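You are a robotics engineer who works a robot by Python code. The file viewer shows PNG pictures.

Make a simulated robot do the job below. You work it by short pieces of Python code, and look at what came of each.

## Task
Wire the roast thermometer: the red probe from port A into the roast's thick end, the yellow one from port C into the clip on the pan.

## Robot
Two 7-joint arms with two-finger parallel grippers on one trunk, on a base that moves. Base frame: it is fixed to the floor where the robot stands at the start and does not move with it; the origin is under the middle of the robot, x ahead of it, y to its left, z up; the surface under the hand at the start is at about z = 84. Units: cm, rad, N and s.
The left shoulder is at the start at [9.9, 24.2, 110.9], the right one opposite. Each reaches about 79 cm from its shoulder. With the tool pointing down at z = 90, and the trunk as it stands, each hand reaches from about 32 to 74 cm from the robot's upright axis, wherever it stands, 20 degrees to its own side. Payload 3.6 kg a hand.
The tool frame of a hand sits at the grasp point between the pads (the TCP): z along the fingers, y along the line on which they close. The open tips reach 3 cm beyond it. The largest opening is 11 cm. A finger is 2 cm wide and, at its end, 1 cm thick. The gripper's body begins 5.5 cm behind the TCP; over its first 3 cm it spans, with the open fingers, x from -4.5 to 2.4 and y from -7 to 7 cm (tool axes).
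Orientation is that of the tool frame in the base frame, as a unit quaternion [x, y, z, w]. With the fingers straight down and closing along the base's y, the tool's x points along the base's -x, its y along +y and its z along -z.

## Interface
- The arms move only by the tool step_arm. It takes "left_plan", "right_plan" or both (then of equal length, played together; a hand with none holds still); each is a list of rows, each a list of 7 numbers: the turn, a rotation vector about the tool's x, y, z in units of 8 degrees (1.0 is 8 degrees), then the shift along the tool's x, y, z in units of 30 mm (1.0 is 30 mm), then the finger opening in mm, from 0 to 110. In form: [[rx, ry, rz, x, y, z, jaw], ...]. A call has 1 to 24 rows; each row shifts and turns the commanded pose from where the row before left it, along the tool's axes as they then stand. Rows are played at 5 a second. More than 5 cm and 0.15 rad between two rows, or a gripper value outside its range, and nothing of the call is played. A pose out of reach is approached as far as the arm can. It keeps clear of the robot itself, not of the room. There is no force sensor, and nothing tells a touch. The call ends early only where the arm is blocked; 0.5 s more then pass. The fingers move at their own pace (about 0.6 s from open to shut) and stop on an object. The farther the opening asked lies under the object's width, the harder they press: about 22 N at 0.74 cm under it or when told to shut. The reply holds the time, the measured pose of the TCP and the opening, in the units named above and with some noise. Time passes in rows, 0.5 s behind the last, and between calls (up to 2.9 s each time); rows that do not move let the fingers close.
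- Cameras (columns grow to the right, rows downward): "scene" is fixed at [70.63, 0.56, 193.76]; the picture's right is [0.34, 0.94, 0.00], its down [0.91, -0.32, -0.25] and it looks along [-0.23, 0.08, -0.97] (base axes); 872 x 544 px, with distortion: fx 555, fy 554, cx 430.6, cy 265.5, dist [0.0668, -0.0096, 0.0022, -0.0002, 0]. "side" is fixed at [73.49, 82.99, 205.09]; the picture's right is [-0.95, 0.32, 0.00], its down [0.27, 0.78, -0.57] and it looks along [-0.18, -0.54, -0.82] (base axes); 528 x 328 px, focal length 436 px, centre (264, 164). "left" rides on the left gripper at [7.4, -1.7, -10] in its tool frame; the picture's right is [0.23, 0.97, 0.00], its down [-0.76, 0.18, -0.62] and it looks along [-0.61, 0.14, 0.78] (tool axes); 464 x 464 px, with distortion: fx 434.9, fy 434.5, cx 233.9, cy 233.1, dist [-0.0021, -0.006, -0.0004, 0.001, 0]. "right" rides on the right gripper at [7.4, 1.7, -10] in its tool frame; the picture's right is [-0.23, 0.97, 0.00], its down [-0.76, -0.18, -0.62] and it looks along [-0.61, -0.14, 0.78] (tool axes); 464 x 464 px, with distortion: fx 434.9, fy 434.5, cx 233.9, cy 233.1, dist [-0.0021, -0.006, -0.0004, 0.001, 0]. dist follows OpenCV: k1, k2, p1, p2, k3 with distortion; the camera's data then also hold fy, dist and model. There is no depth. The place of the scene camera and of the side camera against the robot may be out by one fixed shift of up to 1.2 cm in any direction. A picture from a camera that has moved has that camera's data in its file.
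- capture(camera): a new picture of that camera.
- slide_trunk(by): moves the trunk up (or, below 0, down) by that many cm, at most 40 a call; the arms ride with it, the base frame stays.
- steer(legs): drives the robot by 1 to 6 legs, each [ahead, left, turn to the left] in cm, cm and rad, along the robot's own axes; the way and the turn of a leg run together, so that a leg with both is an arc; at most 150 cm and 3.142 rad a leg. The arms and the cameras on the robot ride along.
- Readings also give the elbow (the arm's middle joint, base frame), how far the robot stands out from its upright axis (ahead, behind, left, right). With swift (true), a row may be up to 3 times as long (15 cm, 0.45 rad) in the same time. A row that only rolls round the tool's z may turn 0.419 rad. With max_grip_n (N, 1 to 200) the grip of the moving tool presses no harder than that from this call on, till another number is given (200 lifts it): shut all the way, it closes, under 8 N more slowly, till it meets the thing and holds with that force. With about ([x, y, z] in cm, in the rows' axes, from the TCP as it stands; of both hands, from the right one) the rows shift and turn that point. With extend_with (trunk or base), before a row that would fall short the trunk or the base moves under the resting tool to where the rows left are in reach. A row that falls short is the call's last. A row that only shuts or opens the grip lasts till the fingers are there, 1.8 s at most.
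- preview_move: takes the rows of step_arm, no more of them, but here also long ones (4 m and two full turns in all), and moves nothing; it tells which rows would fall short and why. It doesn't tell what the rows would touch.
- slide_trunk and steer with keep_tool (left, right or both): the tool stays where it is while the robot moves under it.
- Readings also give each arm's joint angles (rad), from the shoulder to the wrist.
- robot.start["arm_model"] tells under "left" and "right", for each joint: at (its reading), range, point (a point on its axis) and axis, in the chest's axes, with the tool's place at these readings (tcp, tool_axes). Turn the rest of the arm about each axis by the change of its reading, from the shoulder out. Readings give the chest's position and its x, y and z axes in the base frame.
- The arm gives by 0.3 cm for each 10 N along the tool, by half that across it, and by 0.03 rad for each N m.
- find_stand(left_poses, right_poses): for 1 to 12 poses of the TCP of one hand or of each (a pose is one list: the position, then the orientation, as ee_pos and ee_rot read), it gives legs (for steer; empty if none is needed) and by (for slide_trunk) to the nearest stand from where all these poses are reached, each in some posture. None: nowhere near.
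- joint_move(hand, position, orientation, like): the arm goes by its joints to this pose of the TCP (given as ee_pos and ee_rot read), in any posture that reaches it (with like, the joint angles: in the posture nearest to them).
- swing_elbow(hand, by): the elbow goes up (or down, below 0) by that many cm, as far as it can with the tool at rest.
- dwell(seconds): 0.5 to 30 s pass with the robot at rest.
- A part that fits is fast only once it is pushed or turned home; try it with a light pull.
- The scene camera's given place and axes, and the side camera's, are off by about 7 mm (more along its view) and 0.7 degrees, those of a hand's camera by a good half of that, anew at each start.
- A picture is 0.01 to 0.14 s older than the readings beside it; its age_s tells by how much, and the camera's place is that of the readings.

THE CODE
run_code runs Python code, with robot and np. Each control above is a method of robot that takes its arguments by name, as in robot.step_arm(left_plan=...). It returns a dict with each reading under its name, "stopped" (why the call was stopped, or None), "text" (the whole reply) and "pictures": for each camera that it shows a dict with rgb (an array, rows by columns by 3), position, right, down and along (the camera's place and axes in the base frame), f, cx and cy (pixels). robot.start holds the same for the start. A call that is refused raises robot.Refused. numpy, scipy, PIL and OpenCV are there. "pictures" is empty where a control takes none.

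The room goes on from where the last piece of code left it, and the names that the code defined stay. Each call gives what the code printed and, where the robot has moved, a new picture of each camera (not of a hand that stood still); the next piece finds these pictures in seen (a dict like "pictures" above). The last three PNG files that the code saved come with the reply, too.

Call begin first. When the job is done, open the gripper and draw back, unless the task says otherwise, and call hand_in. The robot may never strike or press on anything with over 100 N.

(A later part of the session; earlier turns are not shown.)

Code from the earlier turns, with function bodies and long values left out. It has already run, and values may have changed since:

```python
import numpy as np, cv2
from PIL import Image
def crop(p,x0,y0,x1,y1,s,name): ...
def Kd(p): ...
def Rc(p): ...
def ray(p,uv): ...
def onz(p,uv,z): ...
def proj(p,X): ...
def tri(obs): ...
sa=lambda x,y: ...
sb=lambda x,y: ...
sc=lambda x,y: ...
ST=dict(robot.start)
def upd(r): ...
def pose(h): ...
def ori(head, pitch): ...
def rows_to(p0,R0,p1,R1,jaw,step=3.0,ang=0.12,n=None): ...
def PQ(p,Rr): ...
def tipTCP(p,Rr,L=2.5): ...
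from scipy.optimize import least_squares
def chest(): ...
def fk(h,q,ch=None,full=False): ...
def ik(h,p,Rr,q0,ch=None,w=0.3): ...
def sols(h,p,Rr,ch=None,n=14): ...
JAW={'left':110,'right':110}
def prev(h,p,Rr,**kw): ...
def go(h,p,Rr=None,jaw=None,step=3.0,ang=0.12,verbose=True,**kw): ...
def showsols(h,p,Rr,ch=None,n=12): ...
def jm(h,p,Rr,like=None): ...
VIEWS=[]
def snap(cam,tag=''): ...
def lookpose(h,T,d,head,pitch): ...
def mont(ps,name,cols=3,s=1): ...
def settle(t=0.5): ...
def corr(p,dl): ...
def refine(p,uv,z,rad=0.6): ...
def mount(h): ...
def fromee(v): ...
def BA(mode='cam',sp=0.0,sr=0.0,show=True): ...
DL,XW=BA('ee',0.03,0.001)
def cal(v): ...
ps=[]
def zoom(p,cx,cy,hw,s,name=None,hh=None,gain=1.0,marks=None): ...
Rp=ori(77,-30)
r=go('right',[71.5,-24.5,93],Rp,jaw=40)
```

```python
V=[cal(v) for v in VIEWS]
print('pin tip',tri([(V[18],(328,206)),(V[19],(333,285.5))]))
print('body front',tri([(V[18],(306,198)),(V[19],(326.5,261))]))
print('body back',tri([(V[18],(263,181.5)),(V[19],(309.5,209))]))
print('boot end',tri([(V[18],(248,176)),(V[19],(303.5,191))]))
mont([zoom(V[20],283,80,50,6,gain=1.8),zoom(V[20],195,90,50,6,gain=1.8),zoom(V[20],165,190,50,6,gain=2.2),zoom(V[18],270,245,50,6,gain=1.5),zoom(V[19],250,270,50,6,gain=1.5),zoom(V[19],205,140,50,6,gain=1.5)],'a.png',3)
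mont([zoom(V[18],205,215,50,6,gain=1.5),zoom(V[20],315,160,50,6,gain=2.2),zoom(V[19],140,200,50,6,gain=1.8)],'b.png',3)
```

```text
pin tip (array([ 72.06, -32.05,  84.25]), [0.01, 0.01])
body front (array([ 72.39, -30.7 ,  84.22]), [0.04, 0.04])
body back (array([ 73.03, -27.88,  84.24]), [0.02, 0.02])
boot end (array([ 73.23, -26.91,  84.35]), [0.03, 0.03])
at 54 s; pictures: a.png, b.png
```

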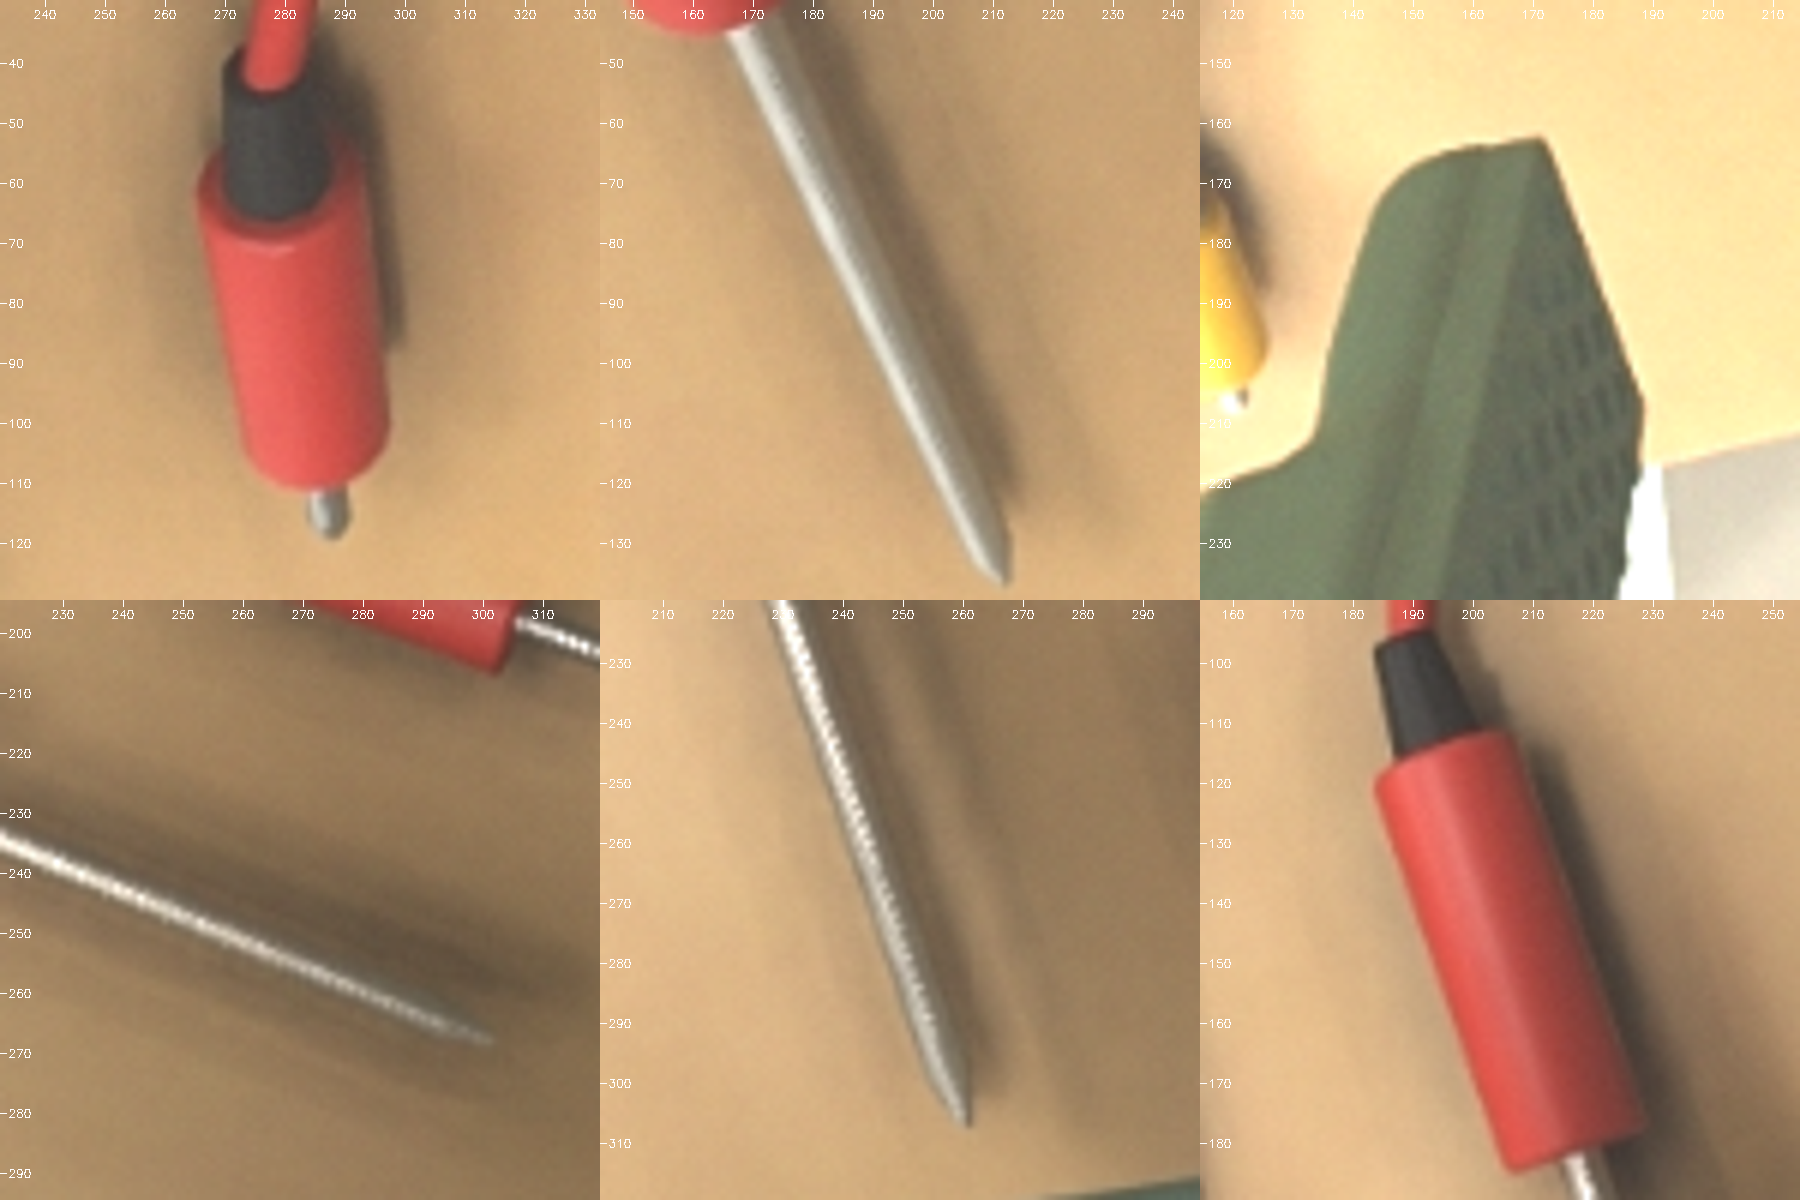

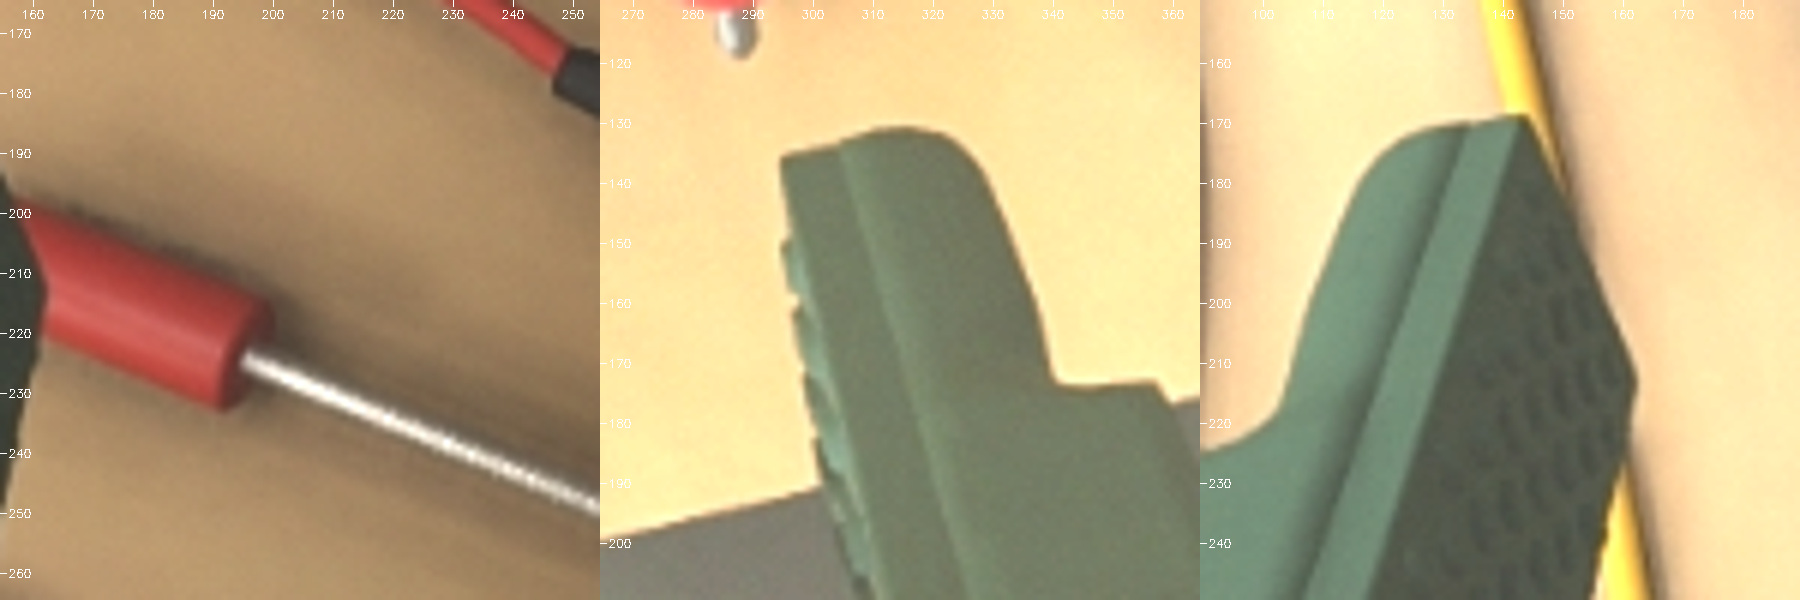

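```python
print('pin tip',tri([(V[18],(328,206)),(V[19],(333,285.5)),(V[20],(287.8,118.5))]))
print('body front',tri([(V[18],(306,198)),(V[19],(326.5,261)),(V[20],(285,101))]))
print('body back',tri([(V[18],(263,181.5)),(V[19],(309.5,209)),(V[20],(279,61))]))
print('needle tip',tri([(V[18],(302.5,268.3)),(V[19],(260.5,307.5)),(V[20],(212.3,137))]))
X,_=tri([(V[18],(195,223.7)),(V[19],(216.8,181.5))]);print('handle front',X,_)
print('handle back',onz(V[19],(195,115),X[2]))
print('plug dia',np.linalg.norm(onz(V[19],(299,212.5),84.3)-onz(V[19],(320,205.5),84.3)),'handle dia',np.linalg.norm(onz(V[19],(183.5,119),84.3)-onz(V[19],(206,111),84.3)))
def toolcam(v):
    p,Rr=v[v['cam']+'_pose'];c=cal(v);q=dict(c);q['position']=Rr.inv().apply(c['position']-p);q['right'],q['down'],q['along']=(Rr.inv().as_matrix()@Rc(c)).T;return q
TC={'right':toolcam(VIEWS[20]),'left':toolcam(VIEWS[14])}
def onplane(p,uv,ax,val):
    o,v=ray(p,uv);return o+v*(val-o[ax])/v[ax]
for uv,y in [((172,162.3),-2),((188.5,207),-2),((294.5,135.5),2),((144,168.5),-3),((162.5,213),-3)]:
    print(uv,'y-plane',onplane(TC['right'],uv,1,y),'z=3',onplane(TC['right'],uv,2,3.0))
```

```text
pin tip (array([ 72.02, -32.02,  84.42]), [0.03, 0.05, 0.04])
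body front (array([ 72.34, -30.68,  84.39]), [0.02, 0.08, 0.06])
body back (array([ 72.97, -27.9 ,  84.51]), [0.04, 0.08, 0.04])
needle tip (array([ 68.08, -31.18,  84.45]), [0.04, 0.06, 0.04])
handle front [ 69.66 -24.15  84.34] [0.02, 0.02]
handle back [ 70.51 -20.7   84.34]
plug dia 1.123072113102914 handle dia 1.2456263270258203
(172, 162.3) y-plane [ 1.03 -2.    2.81] z=3 [ 0.94 -2.05  3.  ]
(188.5, 207) y-plane [-0.86 -2.    2.81] z=3 [-0.98 -2.05  3.  ]
(294.5, 135.5) y-plane [ 3.56  2.   -2.18] z=3 [0.95 2.17 3.  ]
(144, 168.5) y-plane [ 1.03 -3.    2.79] z=3 [ 0.93 -3.08  3.  ]
(162.5, 213) y-plane [-0.88 -3.    2.78] z=3 [-1.02 -3.08  3.  ]
at 54 s; pictures: none, as the robot has not moved
```

```python
def fine(h,p,Rr,tol=0.05,n=3,**kw):
    p=np.array(p,float)
    for i in range(n):
        r=go(h,p,Rr,verbose=False,**kw)
        if r.get('stopped'): break
        a,b=pose(h)
        if np.linalg.norm(a-p)<tol and (b*Rr.inv()).magnitude()<0.005: break
    a,b=pose(h); print(h,'at',a,'err',a-p,'rot err',np.degrees((b*Rr.inv()).as_rotvec()),'open',ST[h+'_opening'],'n',i+1,'q',np.array(ST[h+'_joint angles']),'elbow',ST[h+'_elbow'])
    return r
def grasp_pose(front,head,s,th,zc):
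    # low pad corner (x=+1,z=3) is s behind the body's front face, at height zc
    Rr=ori(head,-th); f=np.array([np.cos(np.radians(head)),np.sin(np.radians(head)),0])
    c=np.array(front,float)+s*f; c[2]=zc
    return c-Rr.apply([0.98,0,2.97]),Rr
TZ=83.87
pg,Rg=grasp_pose([72.34,-30.68,84.45],77,2.25,28,TZ+0.06); print(pg)
r=fine('right',pg+[0,0,1.6],Rg,jaw=30); settle(); v=snap('right','pre')
c=cal(v)
mk=proj(c,[[72.02,-32.02,84.42],[72.34,-30.68,84.42],[72.97,-27.9,84.47]])
zoom(v,232,160,90,5,'a.png',gain=1.6,marks=mk)
```

```text
[ 72.97 -27.97  87.01]
right at [ 73.   -28.01  88.54] err [ 0.03 -0.04 -0.07] rot err [ 0.14 -0.24  0.  ] open 2.98 n 3 q [ 1.91  0.81 -2.1   0.9  -2.24  1.94 -1.5 ] elbow [48.22, -28.19, 112.58]
at 57 s; pictures: scene, right, side, a.png
```

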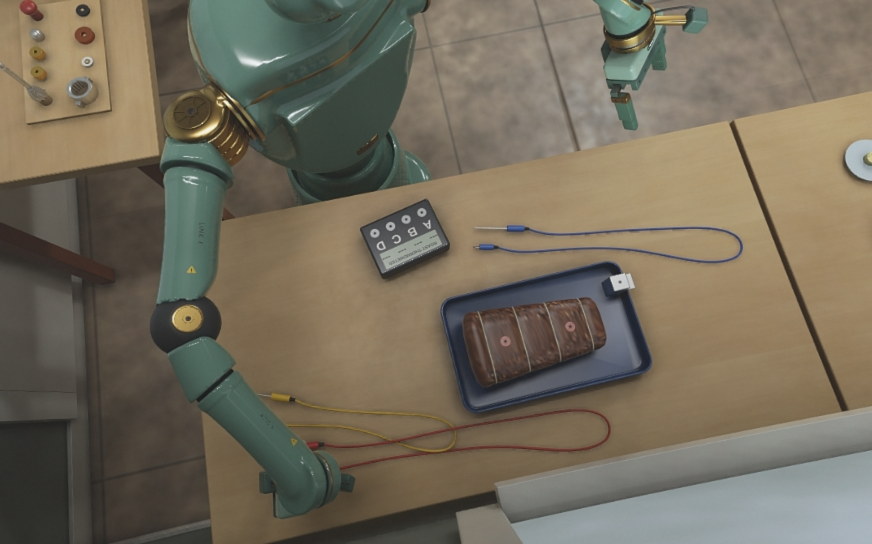

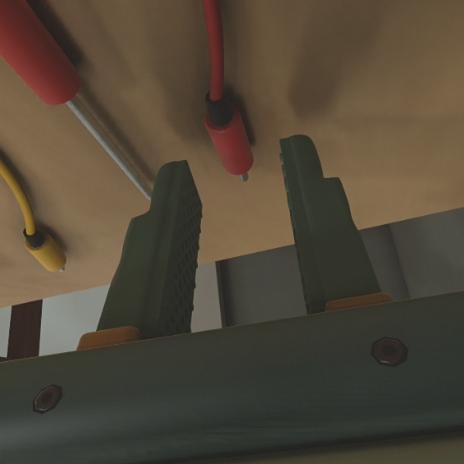

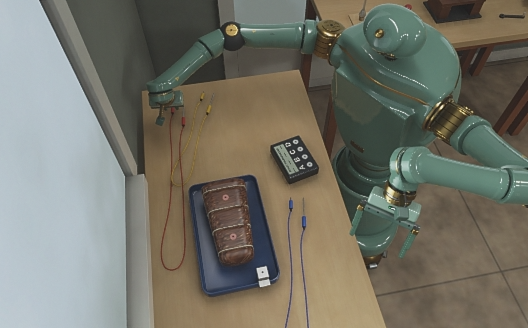

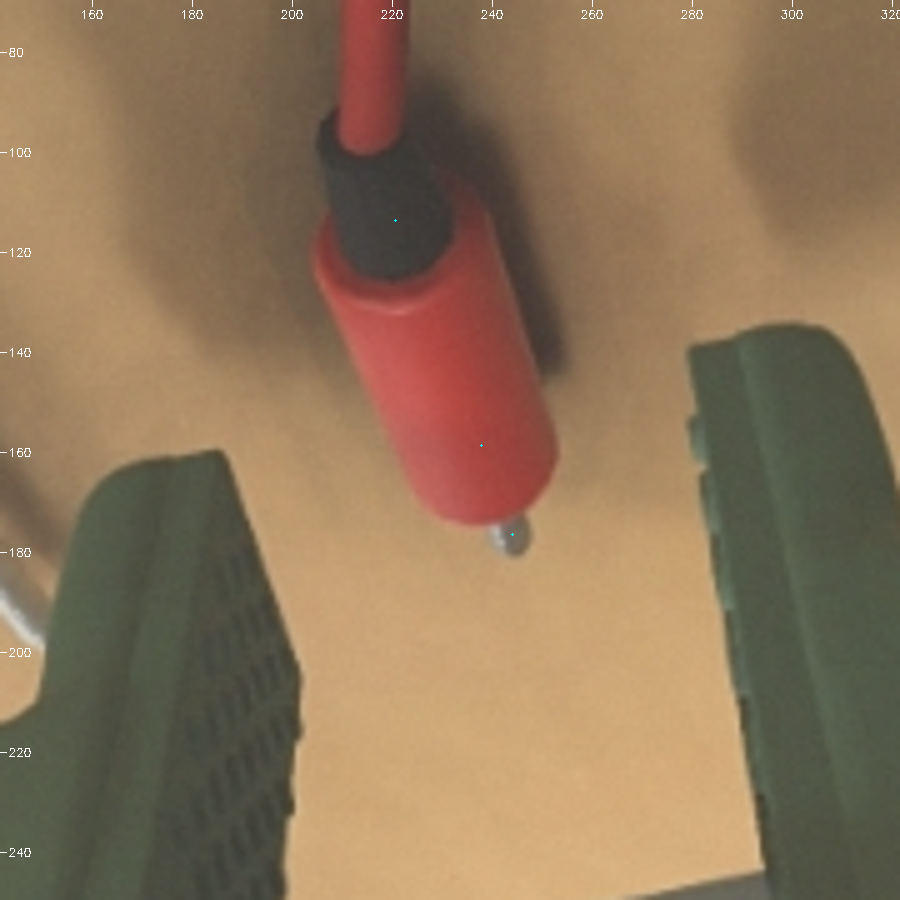

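```python
r=go('right',pg+[0,0,0.5],Rg,step=0.5); r=fine('right',pg+[0,0,0.05],Rg,step=0.3,n=2)
v0=snap('right','pre')
def grip(h,jaw,n=2,**kw):
    JAW[h]=jaw; r=upd(robot.step_arm(**{h+'_plan':[[0,0,0,0,0,0,jaw]]*n},**kw)); print(h,'open',ST[h+'_opening'],ST[h+'_ee_pos']); return r
grip('right',16); grip('right',0,4)
v=snap('right','grasp')
mont([zoom(v0,236,190,70,5,gain=1.8),zoom(v,236,190,70,5,gain=1.8)],'a.png',2)
```

```text
right at [ 72.77 -27.96  87.44] err [-0.2   0.01 -0.07] rot err [0.13 0.35 0.02] open 2.98 q [ 1.89  0.81 -2.09  0.9  -2.23  1.93 -1.49]
right at [ 72.98 -27.93  87.07] err [0.01 0.04 0.01] rot err [ 0.07 -0.16 -0.01] open 2.97 n 2 q [ 1.87  0.81 -2.08  0.88 -2.23  1.91 -1.48] elbow [48.38, -27.95, 111.91]
right open 1.58 [72.83, -27.97, 87.06]
right open 1.07 [72.8, -28.0, 87.06]
at 61 s; pictures: scene, right, side, a.png
```

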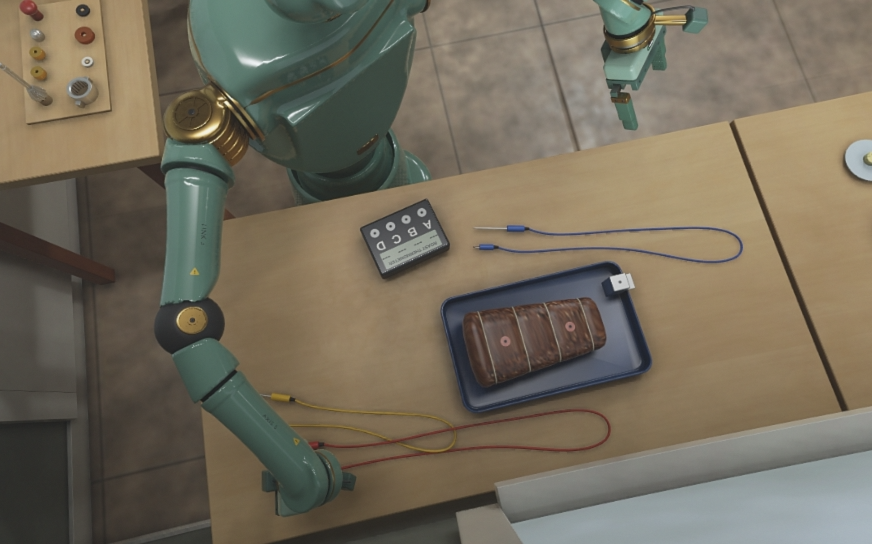

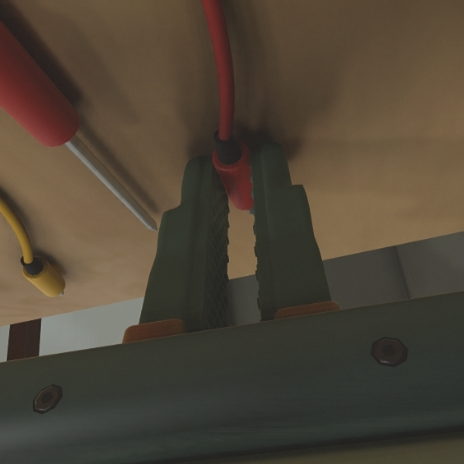

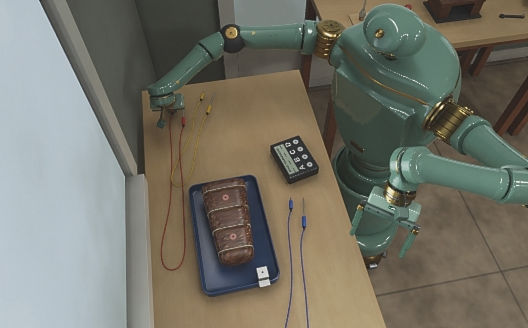

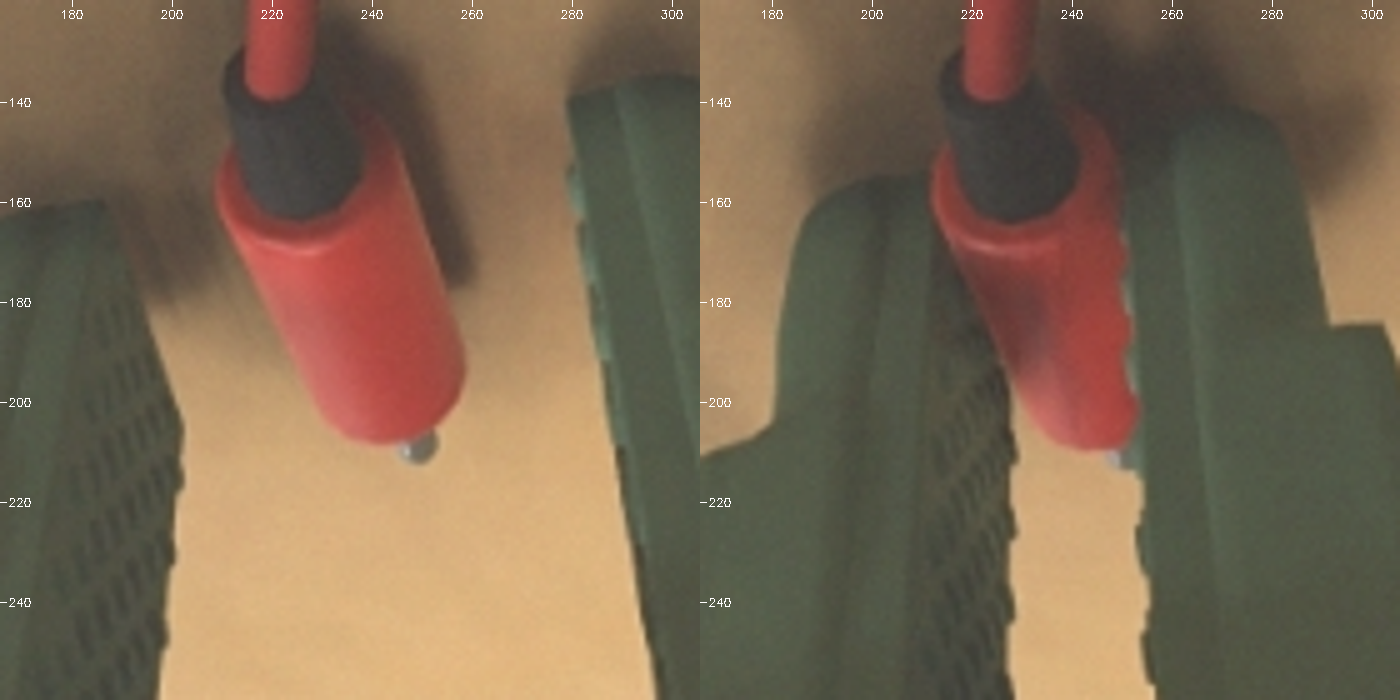

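```python
p,Rr=pose('right')
HELD={'tip':Rr.inv().apply(np.array([72.02,-32.04,84.5])-p),'front':Rr.inv().apply(np.array([72.34,-30.68,84.5])-p),'back':Rr.inv().apply(np.array([72.97,-27.9,84.5])-p)}
print(HELD)
r=go('right',p+[0,0,4],Rg,step=1.0); v1=snap('right','held')
r=go('right',[70,-23,102],ori(80,10),step=2,ang=0.1)
r=go('right',[62,-14,108],ori(90,62),step=2,ang=0.1); settle(); v2=snap('right','held')
mont([zoom(v1,236,190,70,5,gain=1.8),zoom(v2,236,190,70,5,gain=1.8)],'a.png',2)
```

```text
{'tip': array([-2.43,  0.15,  4.19]), 'front': array([-1.2 ,  0.15,  3.53]), 'back': array([1.32, 0.14, 2.2 ])}
right at [ 72.91 -28.24  91.27] err [ 0.11 -0.24  0.21] rot err [ 0.03 -0.33 -0.06] open 1.07 q [ 1.98  0.82 -2.13  0.92 -2.25  2.   -1.54]
right at [ 70.08 -23.   101.75] err [ 0.08  0.   -0.25] rot err [ 0.01 -0.04  0.23] open 1.07 q [ 2.16  1.13 -1.82  1.23 -1.95  1.95 -1.53]
right at [ 62.1  -13.98 108.14] err [0.1  0.02 0.14] rot err [-0.02  0.17 -0.28] open 1.06 q [ 1.89  1.45 -1.49  1.62 -1.    1.37 -1.5 ]
at 67 s; pictures: scene, right, side, a.png
```

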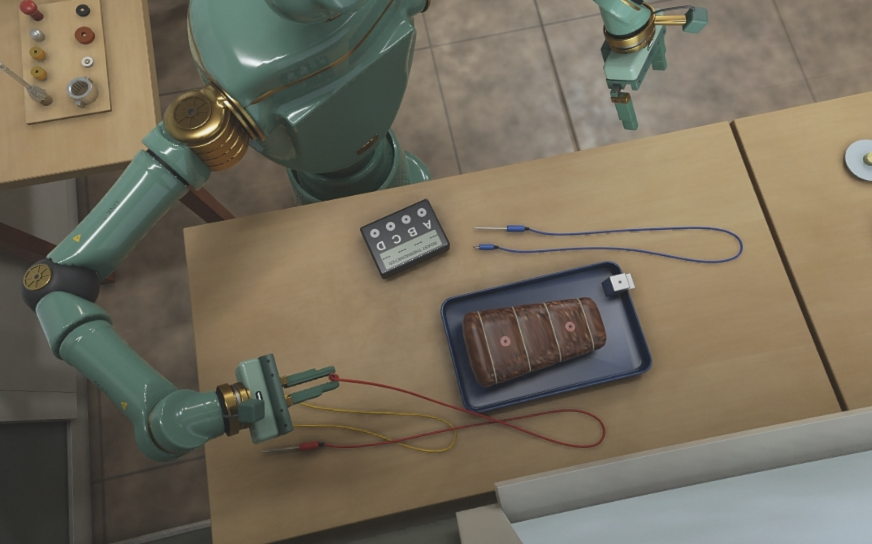

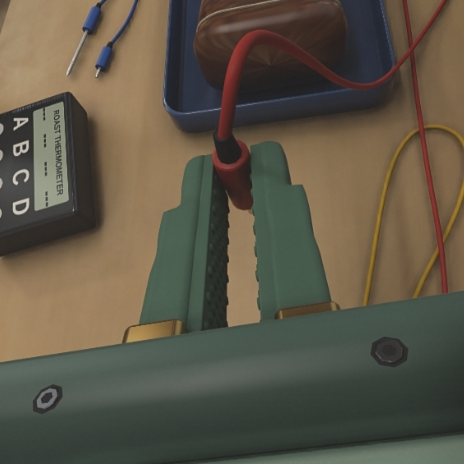

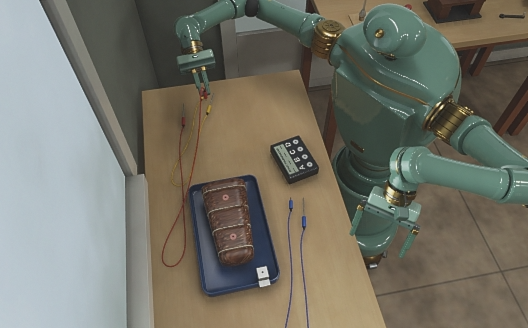

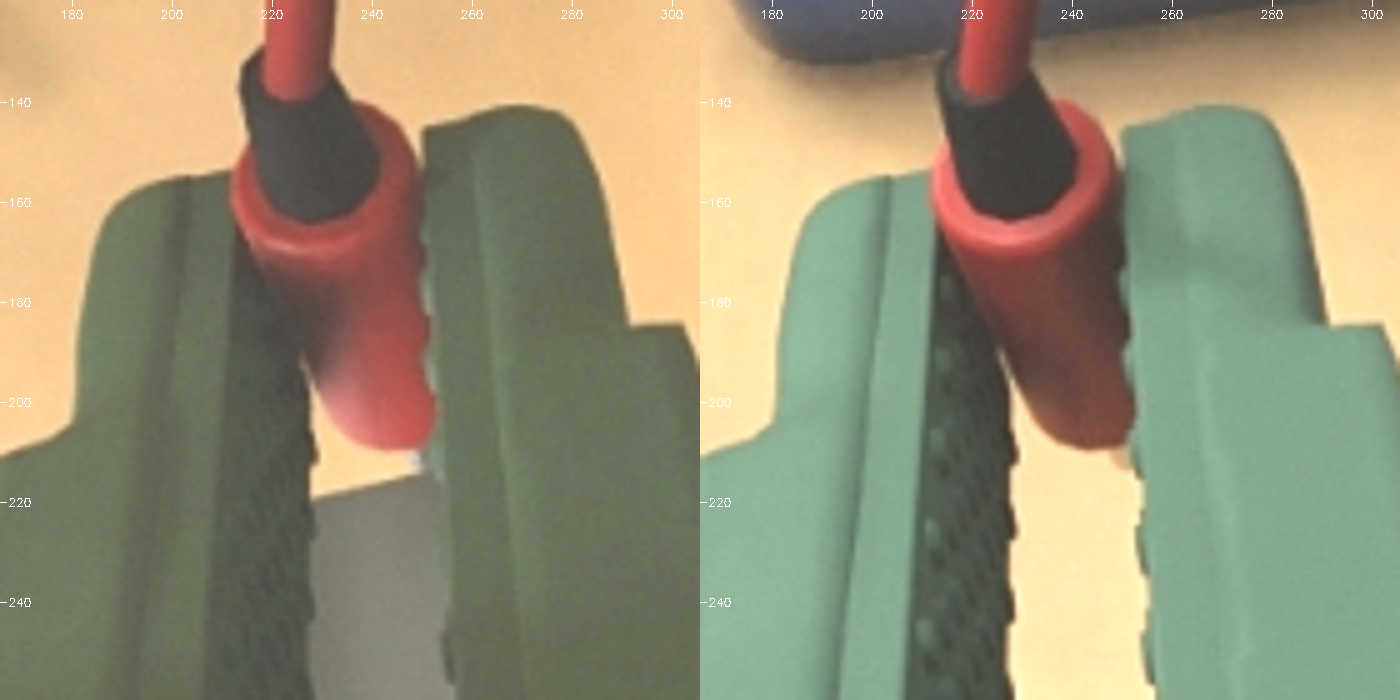

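```python
r=upd(robot.steer(legs=[[-3,0,-0.40]],keep_tool='right')); print(ST['robot x, y, heading'],ST['right_ee_pos'],ST['left_ee_pos'],ST['right_joint angles'],ST['right_elbow'])
for k in HELD: HELD[k][1]=0.0
def place(pt,Rr,local): return np.array(pt,float)-Rr.apply(local)
RA=ori(90,62)
pA=place(XW['A']+[0,0,5],RA,HELD['tip']); print(pA)
r=go('right',[45,-2,104],RA,step=2)
r=go('right',pA,RA,step=2); print(ST['right_elbow'])
settle(); v=snap('right','overA')
```

```text
[-2.98, -0.71, 0.008] [62.21, -13.91, 108.24] [48.72, 31.76, 111.79] [1.881, 0.585, -1.524, 0.983, -0.997, 1.522, -1.696] [34.97, -39.2, 113.74]
[35.14  9.09 97.39]
right at [ 45.04  -1.96 103.94] err [ 0.04  0.04 -0.06] rot err [ 0.23 -0.17 -0.19] open 1.06 q [ 1.87  0.78 -1.6   1.96 -1.09  0.7  -0.89]
right at [34.94  9.02 97.57] err [-0.2  -0.07  0.18] rot err [-0.42  0.04 -0.07] open 1.06 q [ 1.86  0.47 -1.81  2.18 -2.17  0.38  0.39]
[36.49, -36.24, 112.45]
at 76 s; pictures: scene, right, left, side
```

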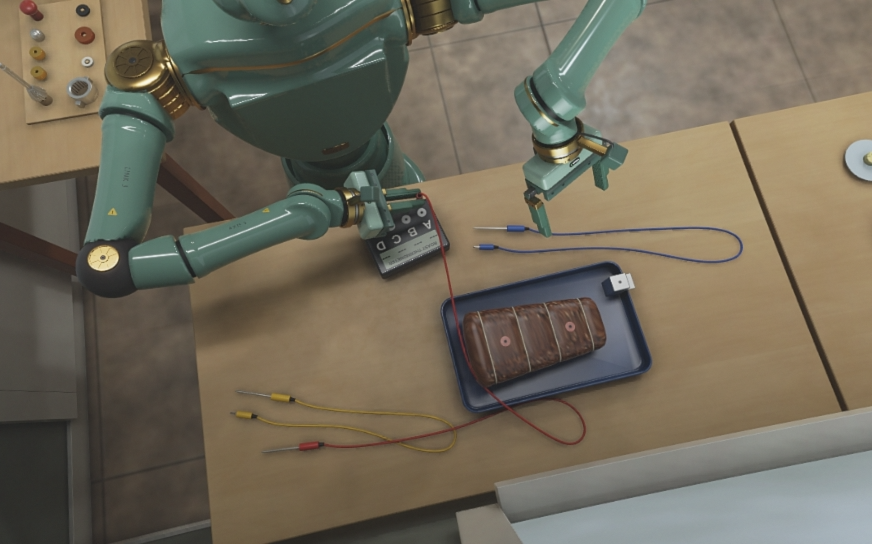

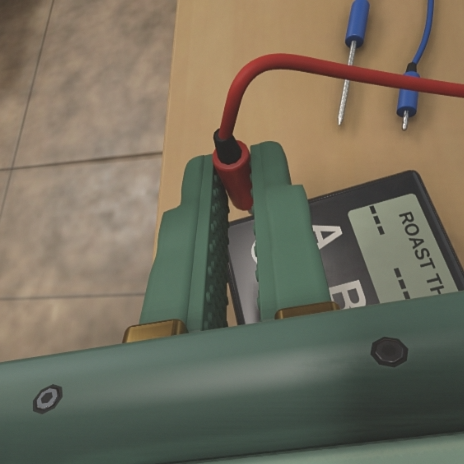

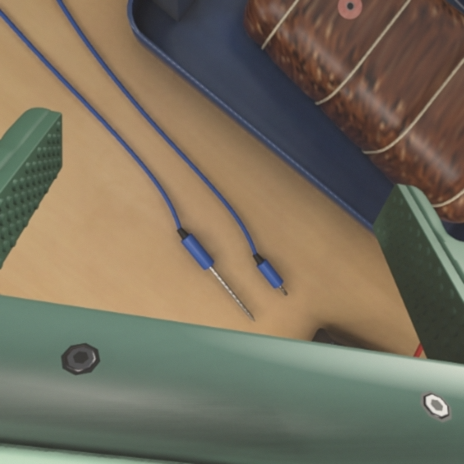

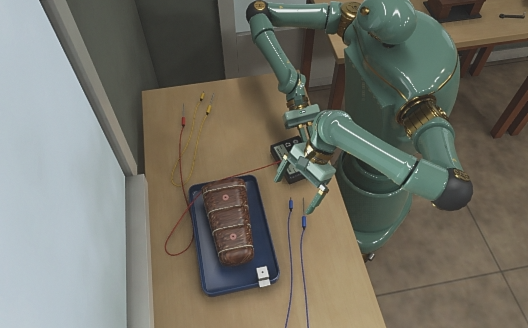

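```python
q=np.array(ST['left_joint angles'])
for hd,pt,d in [(55,-25,13),(75,-25,12),(90,-25,12),(105,-25,12)]:
    p,Rr=lookpose('left',XW['A']+[0,0,1],d,hd,pt); q,e=ik('left',p,Rr,q); print(hd,p,q,round(e,2),fk('left',q,full=True)[2][3])
p,Rr=lookpose('left',XW['A']+[0,0,1],13,55,-25)
r=go('left',p+[0,4,8],Rr); r=go('left',p,Rr); print(ST['left_elbow'])
settle(); v=snap('left','overA'); c=cal(v)
pr,Rr=pose('right')
mk=proj(c,[XW[k] for k in 'ABCD']+[pr+Rr.apply(HELD[k]) for k in HELD]); print(mk)
zoom(v,240,260,100,4,'a.png',gain=1.3,marks=mk)
```

```text
55 [40.2  22.07 95.17] [ 2.07  1.03 -1.87  1.96 -1.52  1.61  1.3 ] 0.0 [ 24.57  49.13 115.29]
75 [36.24 22.29 94.72] [ 2.06  1.22 -1.85  2.21 -1.58  1.45  1.79] 0.0 [ 19.67  52.09 113.9 ]
90 [33.44 22.21 94.72] [ 2.07  1.34 -1.84  2.39 -1.68  1.37  2.16] 0.0 [ 16.22  53.47 113.04]
105 [30.77 21.41 94.72] [ 1.19  1.34 -0.88  2.48 -1.9   1.57  2.44] 2.07 [ 15.3   53.57 107.34]
left at [ 40.17  25.86 103.29] err [-0.03 -0.21  0.12] rot err [0.22 0.12 0.08] open 11.01 q [ 2.21  1.1  -1.78  1.88 -1.55  1.94  1.12]
left at [40.2  22.43 94.92] err [ 0.    0.36 -0.25] rot err [-0.43  0.03 -0.04] open 11.01 q [ 2.04  1.04 -1.85  1.96 -1.53  1.63  1.29]
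[24.17, 49.06, 115.11]
[[235.73 222.31]
 [260.09 245.7 ]
 [280.34 265.18]
 [297.52 281.83]
 [228.39 304.1 ]
 [225.79 328.9 ]
 [220.04 383.84]]
at 81 s; pictures: scene, left, side, a.png
```

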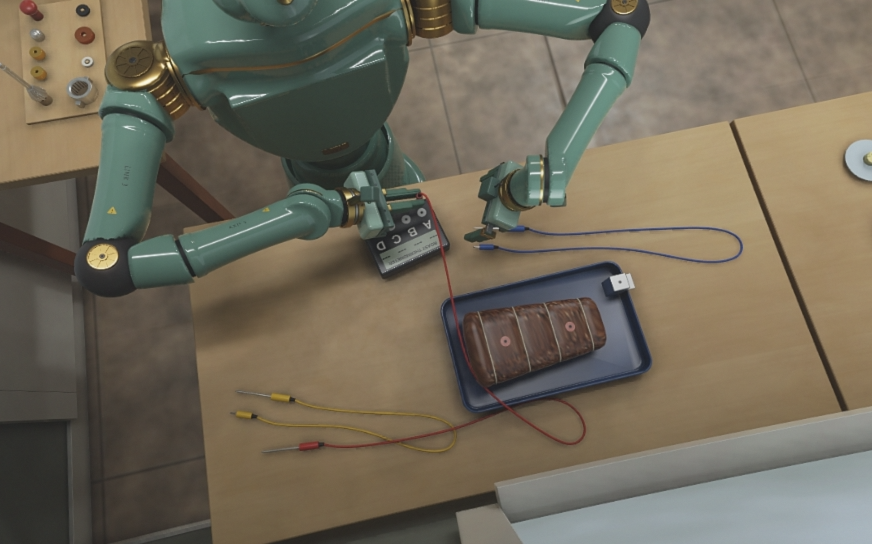

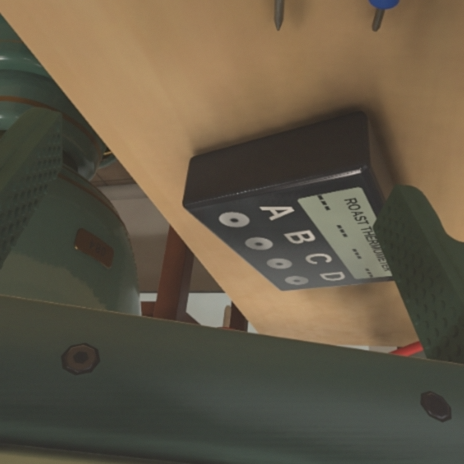

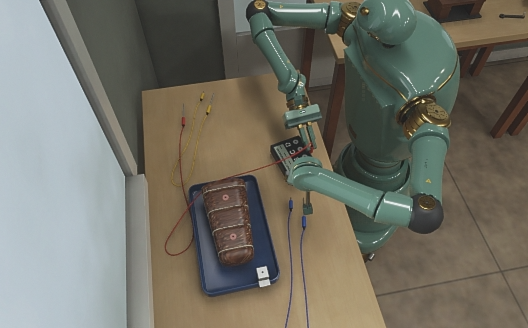

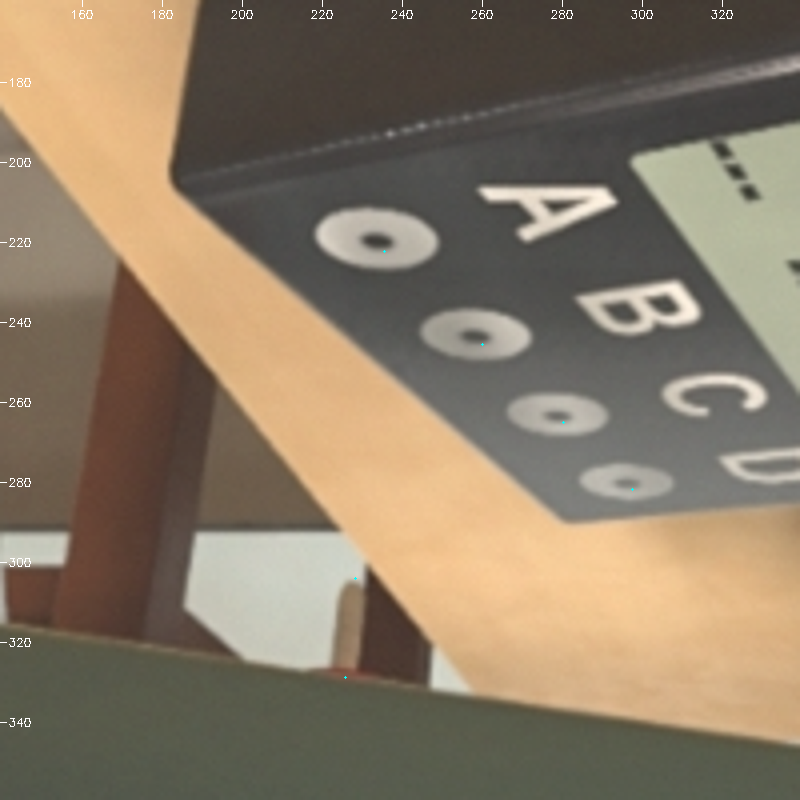

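```python
r=fine('right',place(XW['A']+[0,0,0.5],RA,HELD['tip']),RA,step=1.0); settle()
vl=snap('left','overA'); vr=snap('right','overA'); c=cal(vl)
pr,Rr=pose('right')
mk=proj(c,[XW[k] for k in 'ABCD']+[pr+Rr.apply(HELD[k]) for k in HELD]); print(mk)
mk2=proj(cal(vr),[XW[k] for k in 'ABCD']+[pr+Rr.apply(HELD[k]) for k in HELD]); print(mk2)
mont([zoom(vl,236,262,60,7,gain=1.3,marks=mk),zoom(vr,246,250,60,7,gain=1.3,marks=mk2)],'a.png',2)
```

```text
right at [35.14  9.15 92.77] err [ 0.    0.06 -0.12] rot err [ 0.05  0.15 -0.1 ] open 1.06 n 3 q [ 1.72  0.46 -1.82  2.14 -2.31  0.36  0.4 ] elbow [36.51, -35.91, 108.18]
[[232.73 221.09]
 [257.36 244.6 ]
 [277.83 264.17]
 [295.2  280.89]
 [231.89 226.16]
 [229.67 247.24]
 [224.81 293.63]]
[[251.78 214.13]
 [271.87 292.43]
 [295.76 385.11]
 [324.73 497.03]
 [250.18 208.99]
 [243.8  192.93]
 [227.14 151.03]]
at 84 s; pictures: scene, right, side, a.png
```

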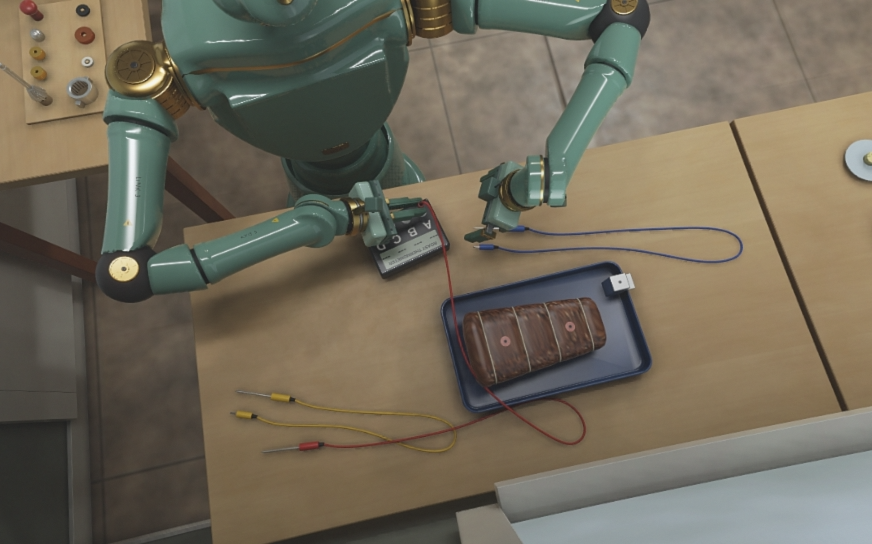

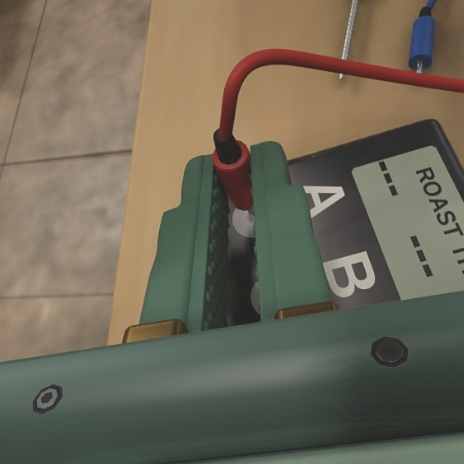

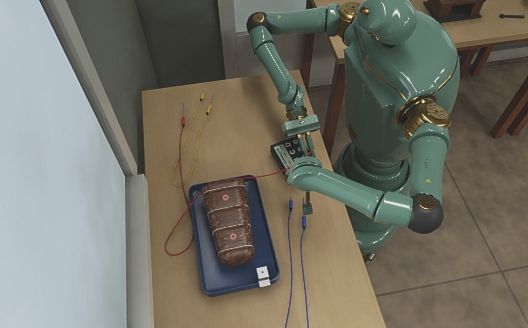

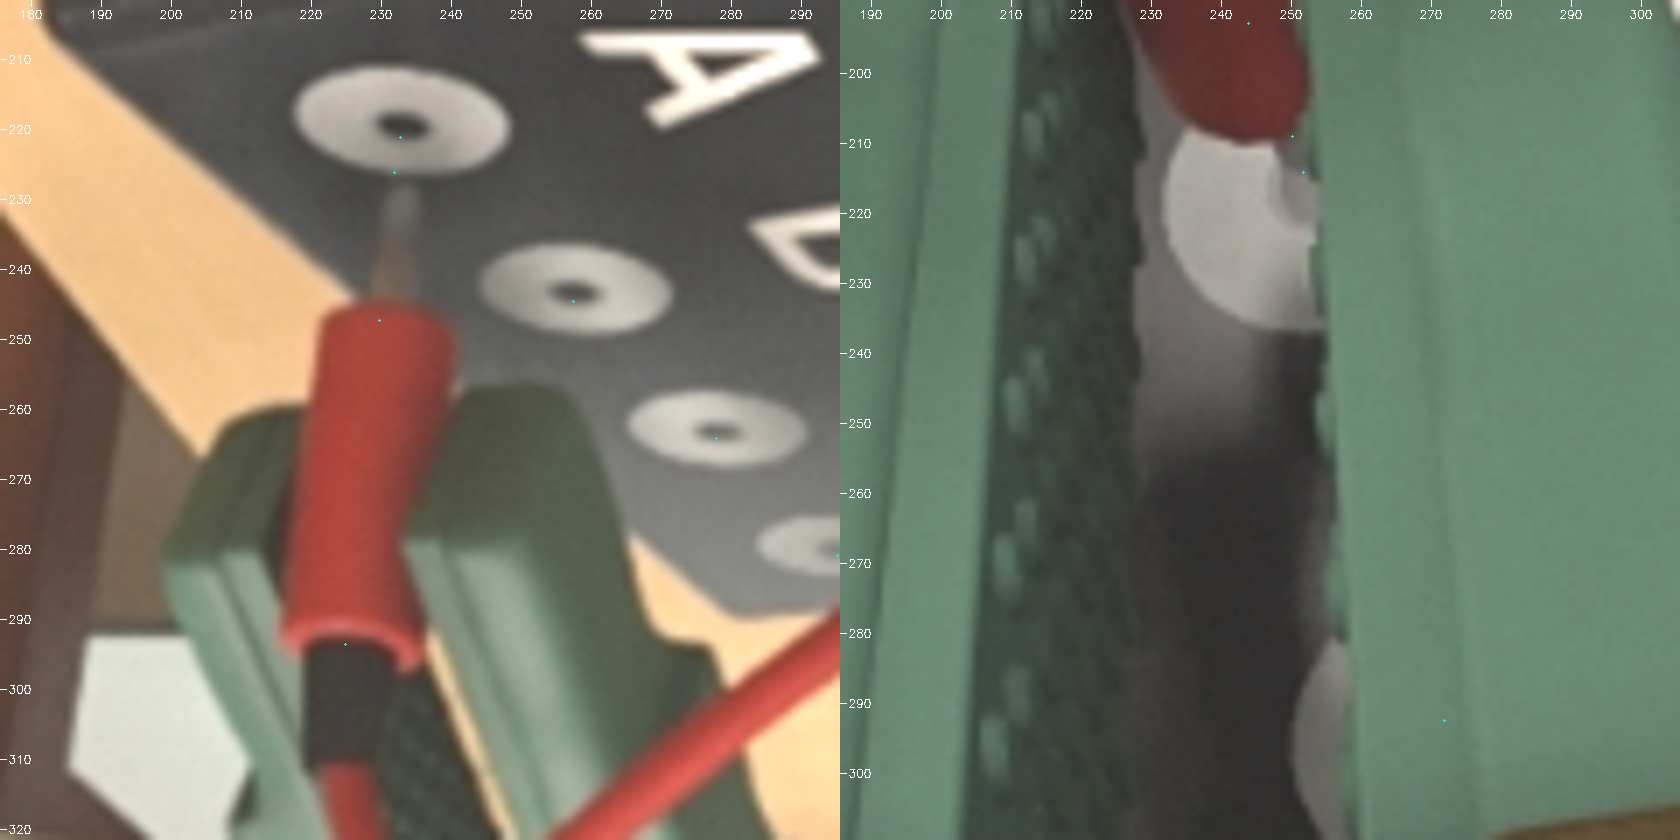

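```python
def rel(h,d,n=None,step=0.3,pad=0,**kw):
    p,Rr=pose(h); d=np.array(d,float); n=n or max(1,int(np.ceil(np.linalg.norm(d)/step)))
    row=[0,0,0,*[float(x) for x in Rr.inv().apply(d/n)/3],JAW[h]]
    r=upd(robot.step_arm(**{h+'_plan':[row]*n+[[0,0,0,0,0,0,JAW[h]]]*pad},**kw)); a,b=pose(h)
    print(h,'moved',a-p,'asked',d,'rot',np.degrees((b*Rr.inv()).as_rotvec()),'at',a,'open',ST[h+'_opening']); return r
def offs(obs,H):
    # obs: (calibrated view, hole px, tip px) -> tip minus hole
    def f(d): return np.concatenate([(proj(c,H+d)-proj(c,H))-(np.array(t)-np.array(h)) for c,h,t in obs])
    s=least_squares(f,np.zeros(3)); return s.x,s.fun
print(offs([(cal(vl),(233.2,219.3),(233.2,227.5)),(cal(vr),(252.5,216.3),(250.2,210))],XW['A']))
ims=[]
for d in ([0,0,-0.35],[0,0,-0.35]):
    rel('right',d,step=0.15); vl=snap('left','insA'); vr=snap('right','insA'); ims+=[zoom(vl,233,240,40,7,gain=1.3),zoom(vr,246,200,40,7,gain=1.3)]
mont(ims,'a.png',2)
```

```text
(array([0.02, 0.  , 0.57]), array([-0.59,  0.11,  0.39,  0.08]))
right moved [-0.04  0.15 -0.14] asked [ 0.    0.   -0.35] rot [ 0.04 -0.04  0.07] at [35.11  9.29 92.62] open 1.06
right moved [ 0.12 -0.13 -0.42] asked [ 0.    0.   -0.35] rot [-0.04  0.04 -0.07] at [35.23  9.16 92.2 ] open 1.06
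at 86 s; pictures: scene, right, side, a.png
```

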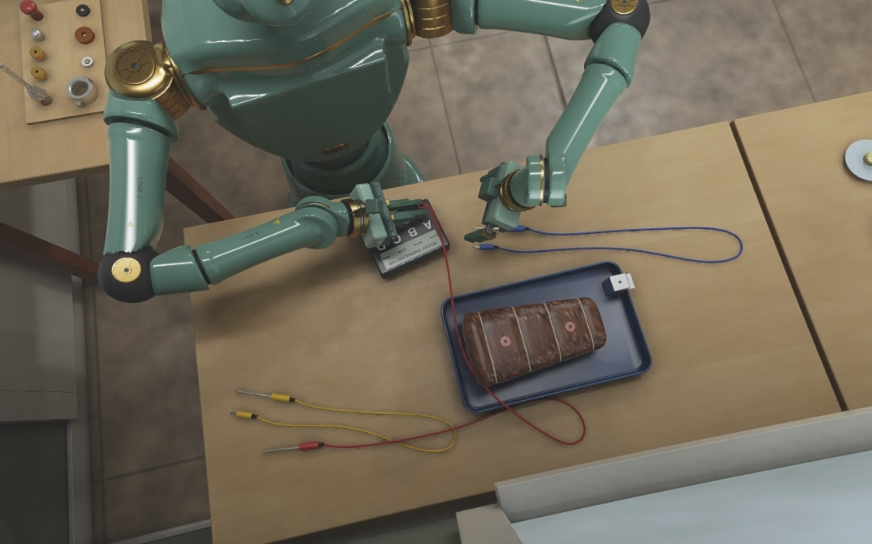

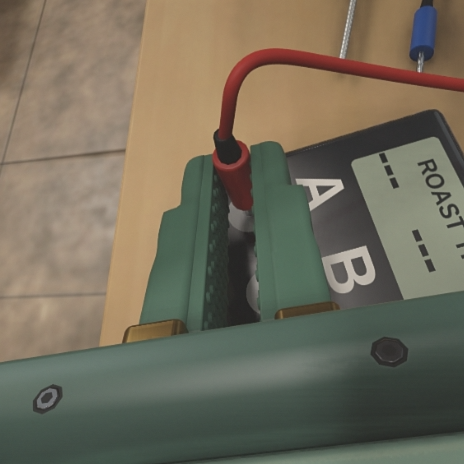

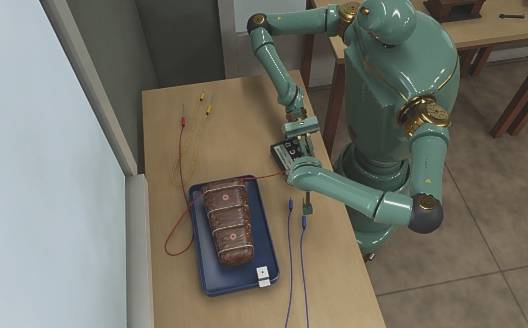

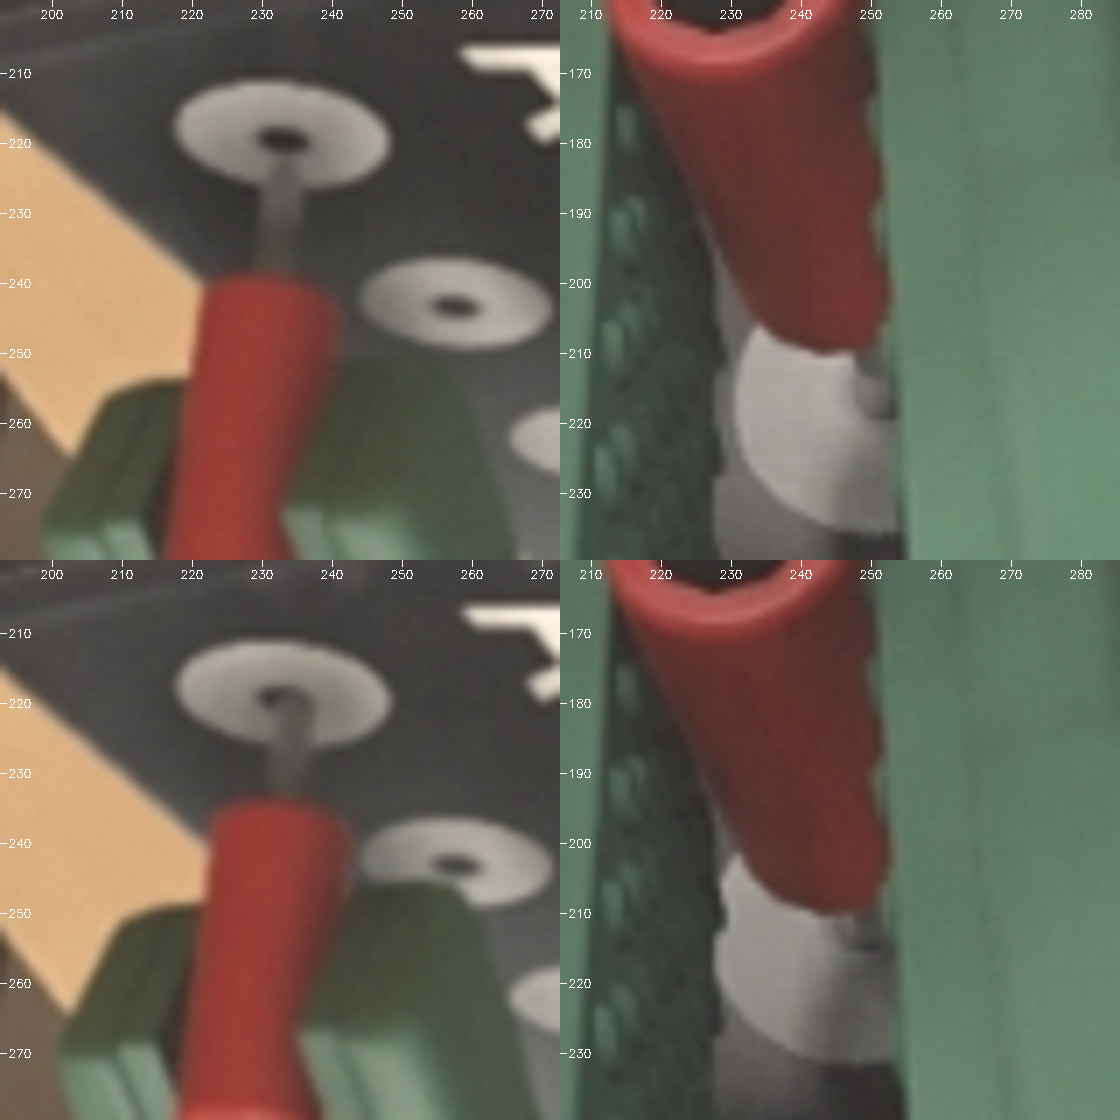

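```python
ims=[]
for d in ([-0.08,0.02,0.0],[0,0,-0.3]):
    rel('right',d,step=0.1); vl=snap('left','insA'); vr=snap('right','insA'); ims+=[zoom(vl,233,240,40,7,gain=1.3),zoom(vr,246,200,40,7,gain=1.3)]
mont(ims,'a.png',2)
```

```text
right moved [-0.23  0.12 -0.12] asked [-0.08  0.02  0.  ] rot [-0.   -0.14 -0.08] at [35.    9.28 92.08] open 1.06
right moved [ 0.02 -0.12 -0.22] asked [ 0.   0.  -0.3] rot [ 0.29 -0.07 -0.04] at [35.02  9.16 91.86] open 1.06
at 87 s; pictures: scene, side, a.png
```

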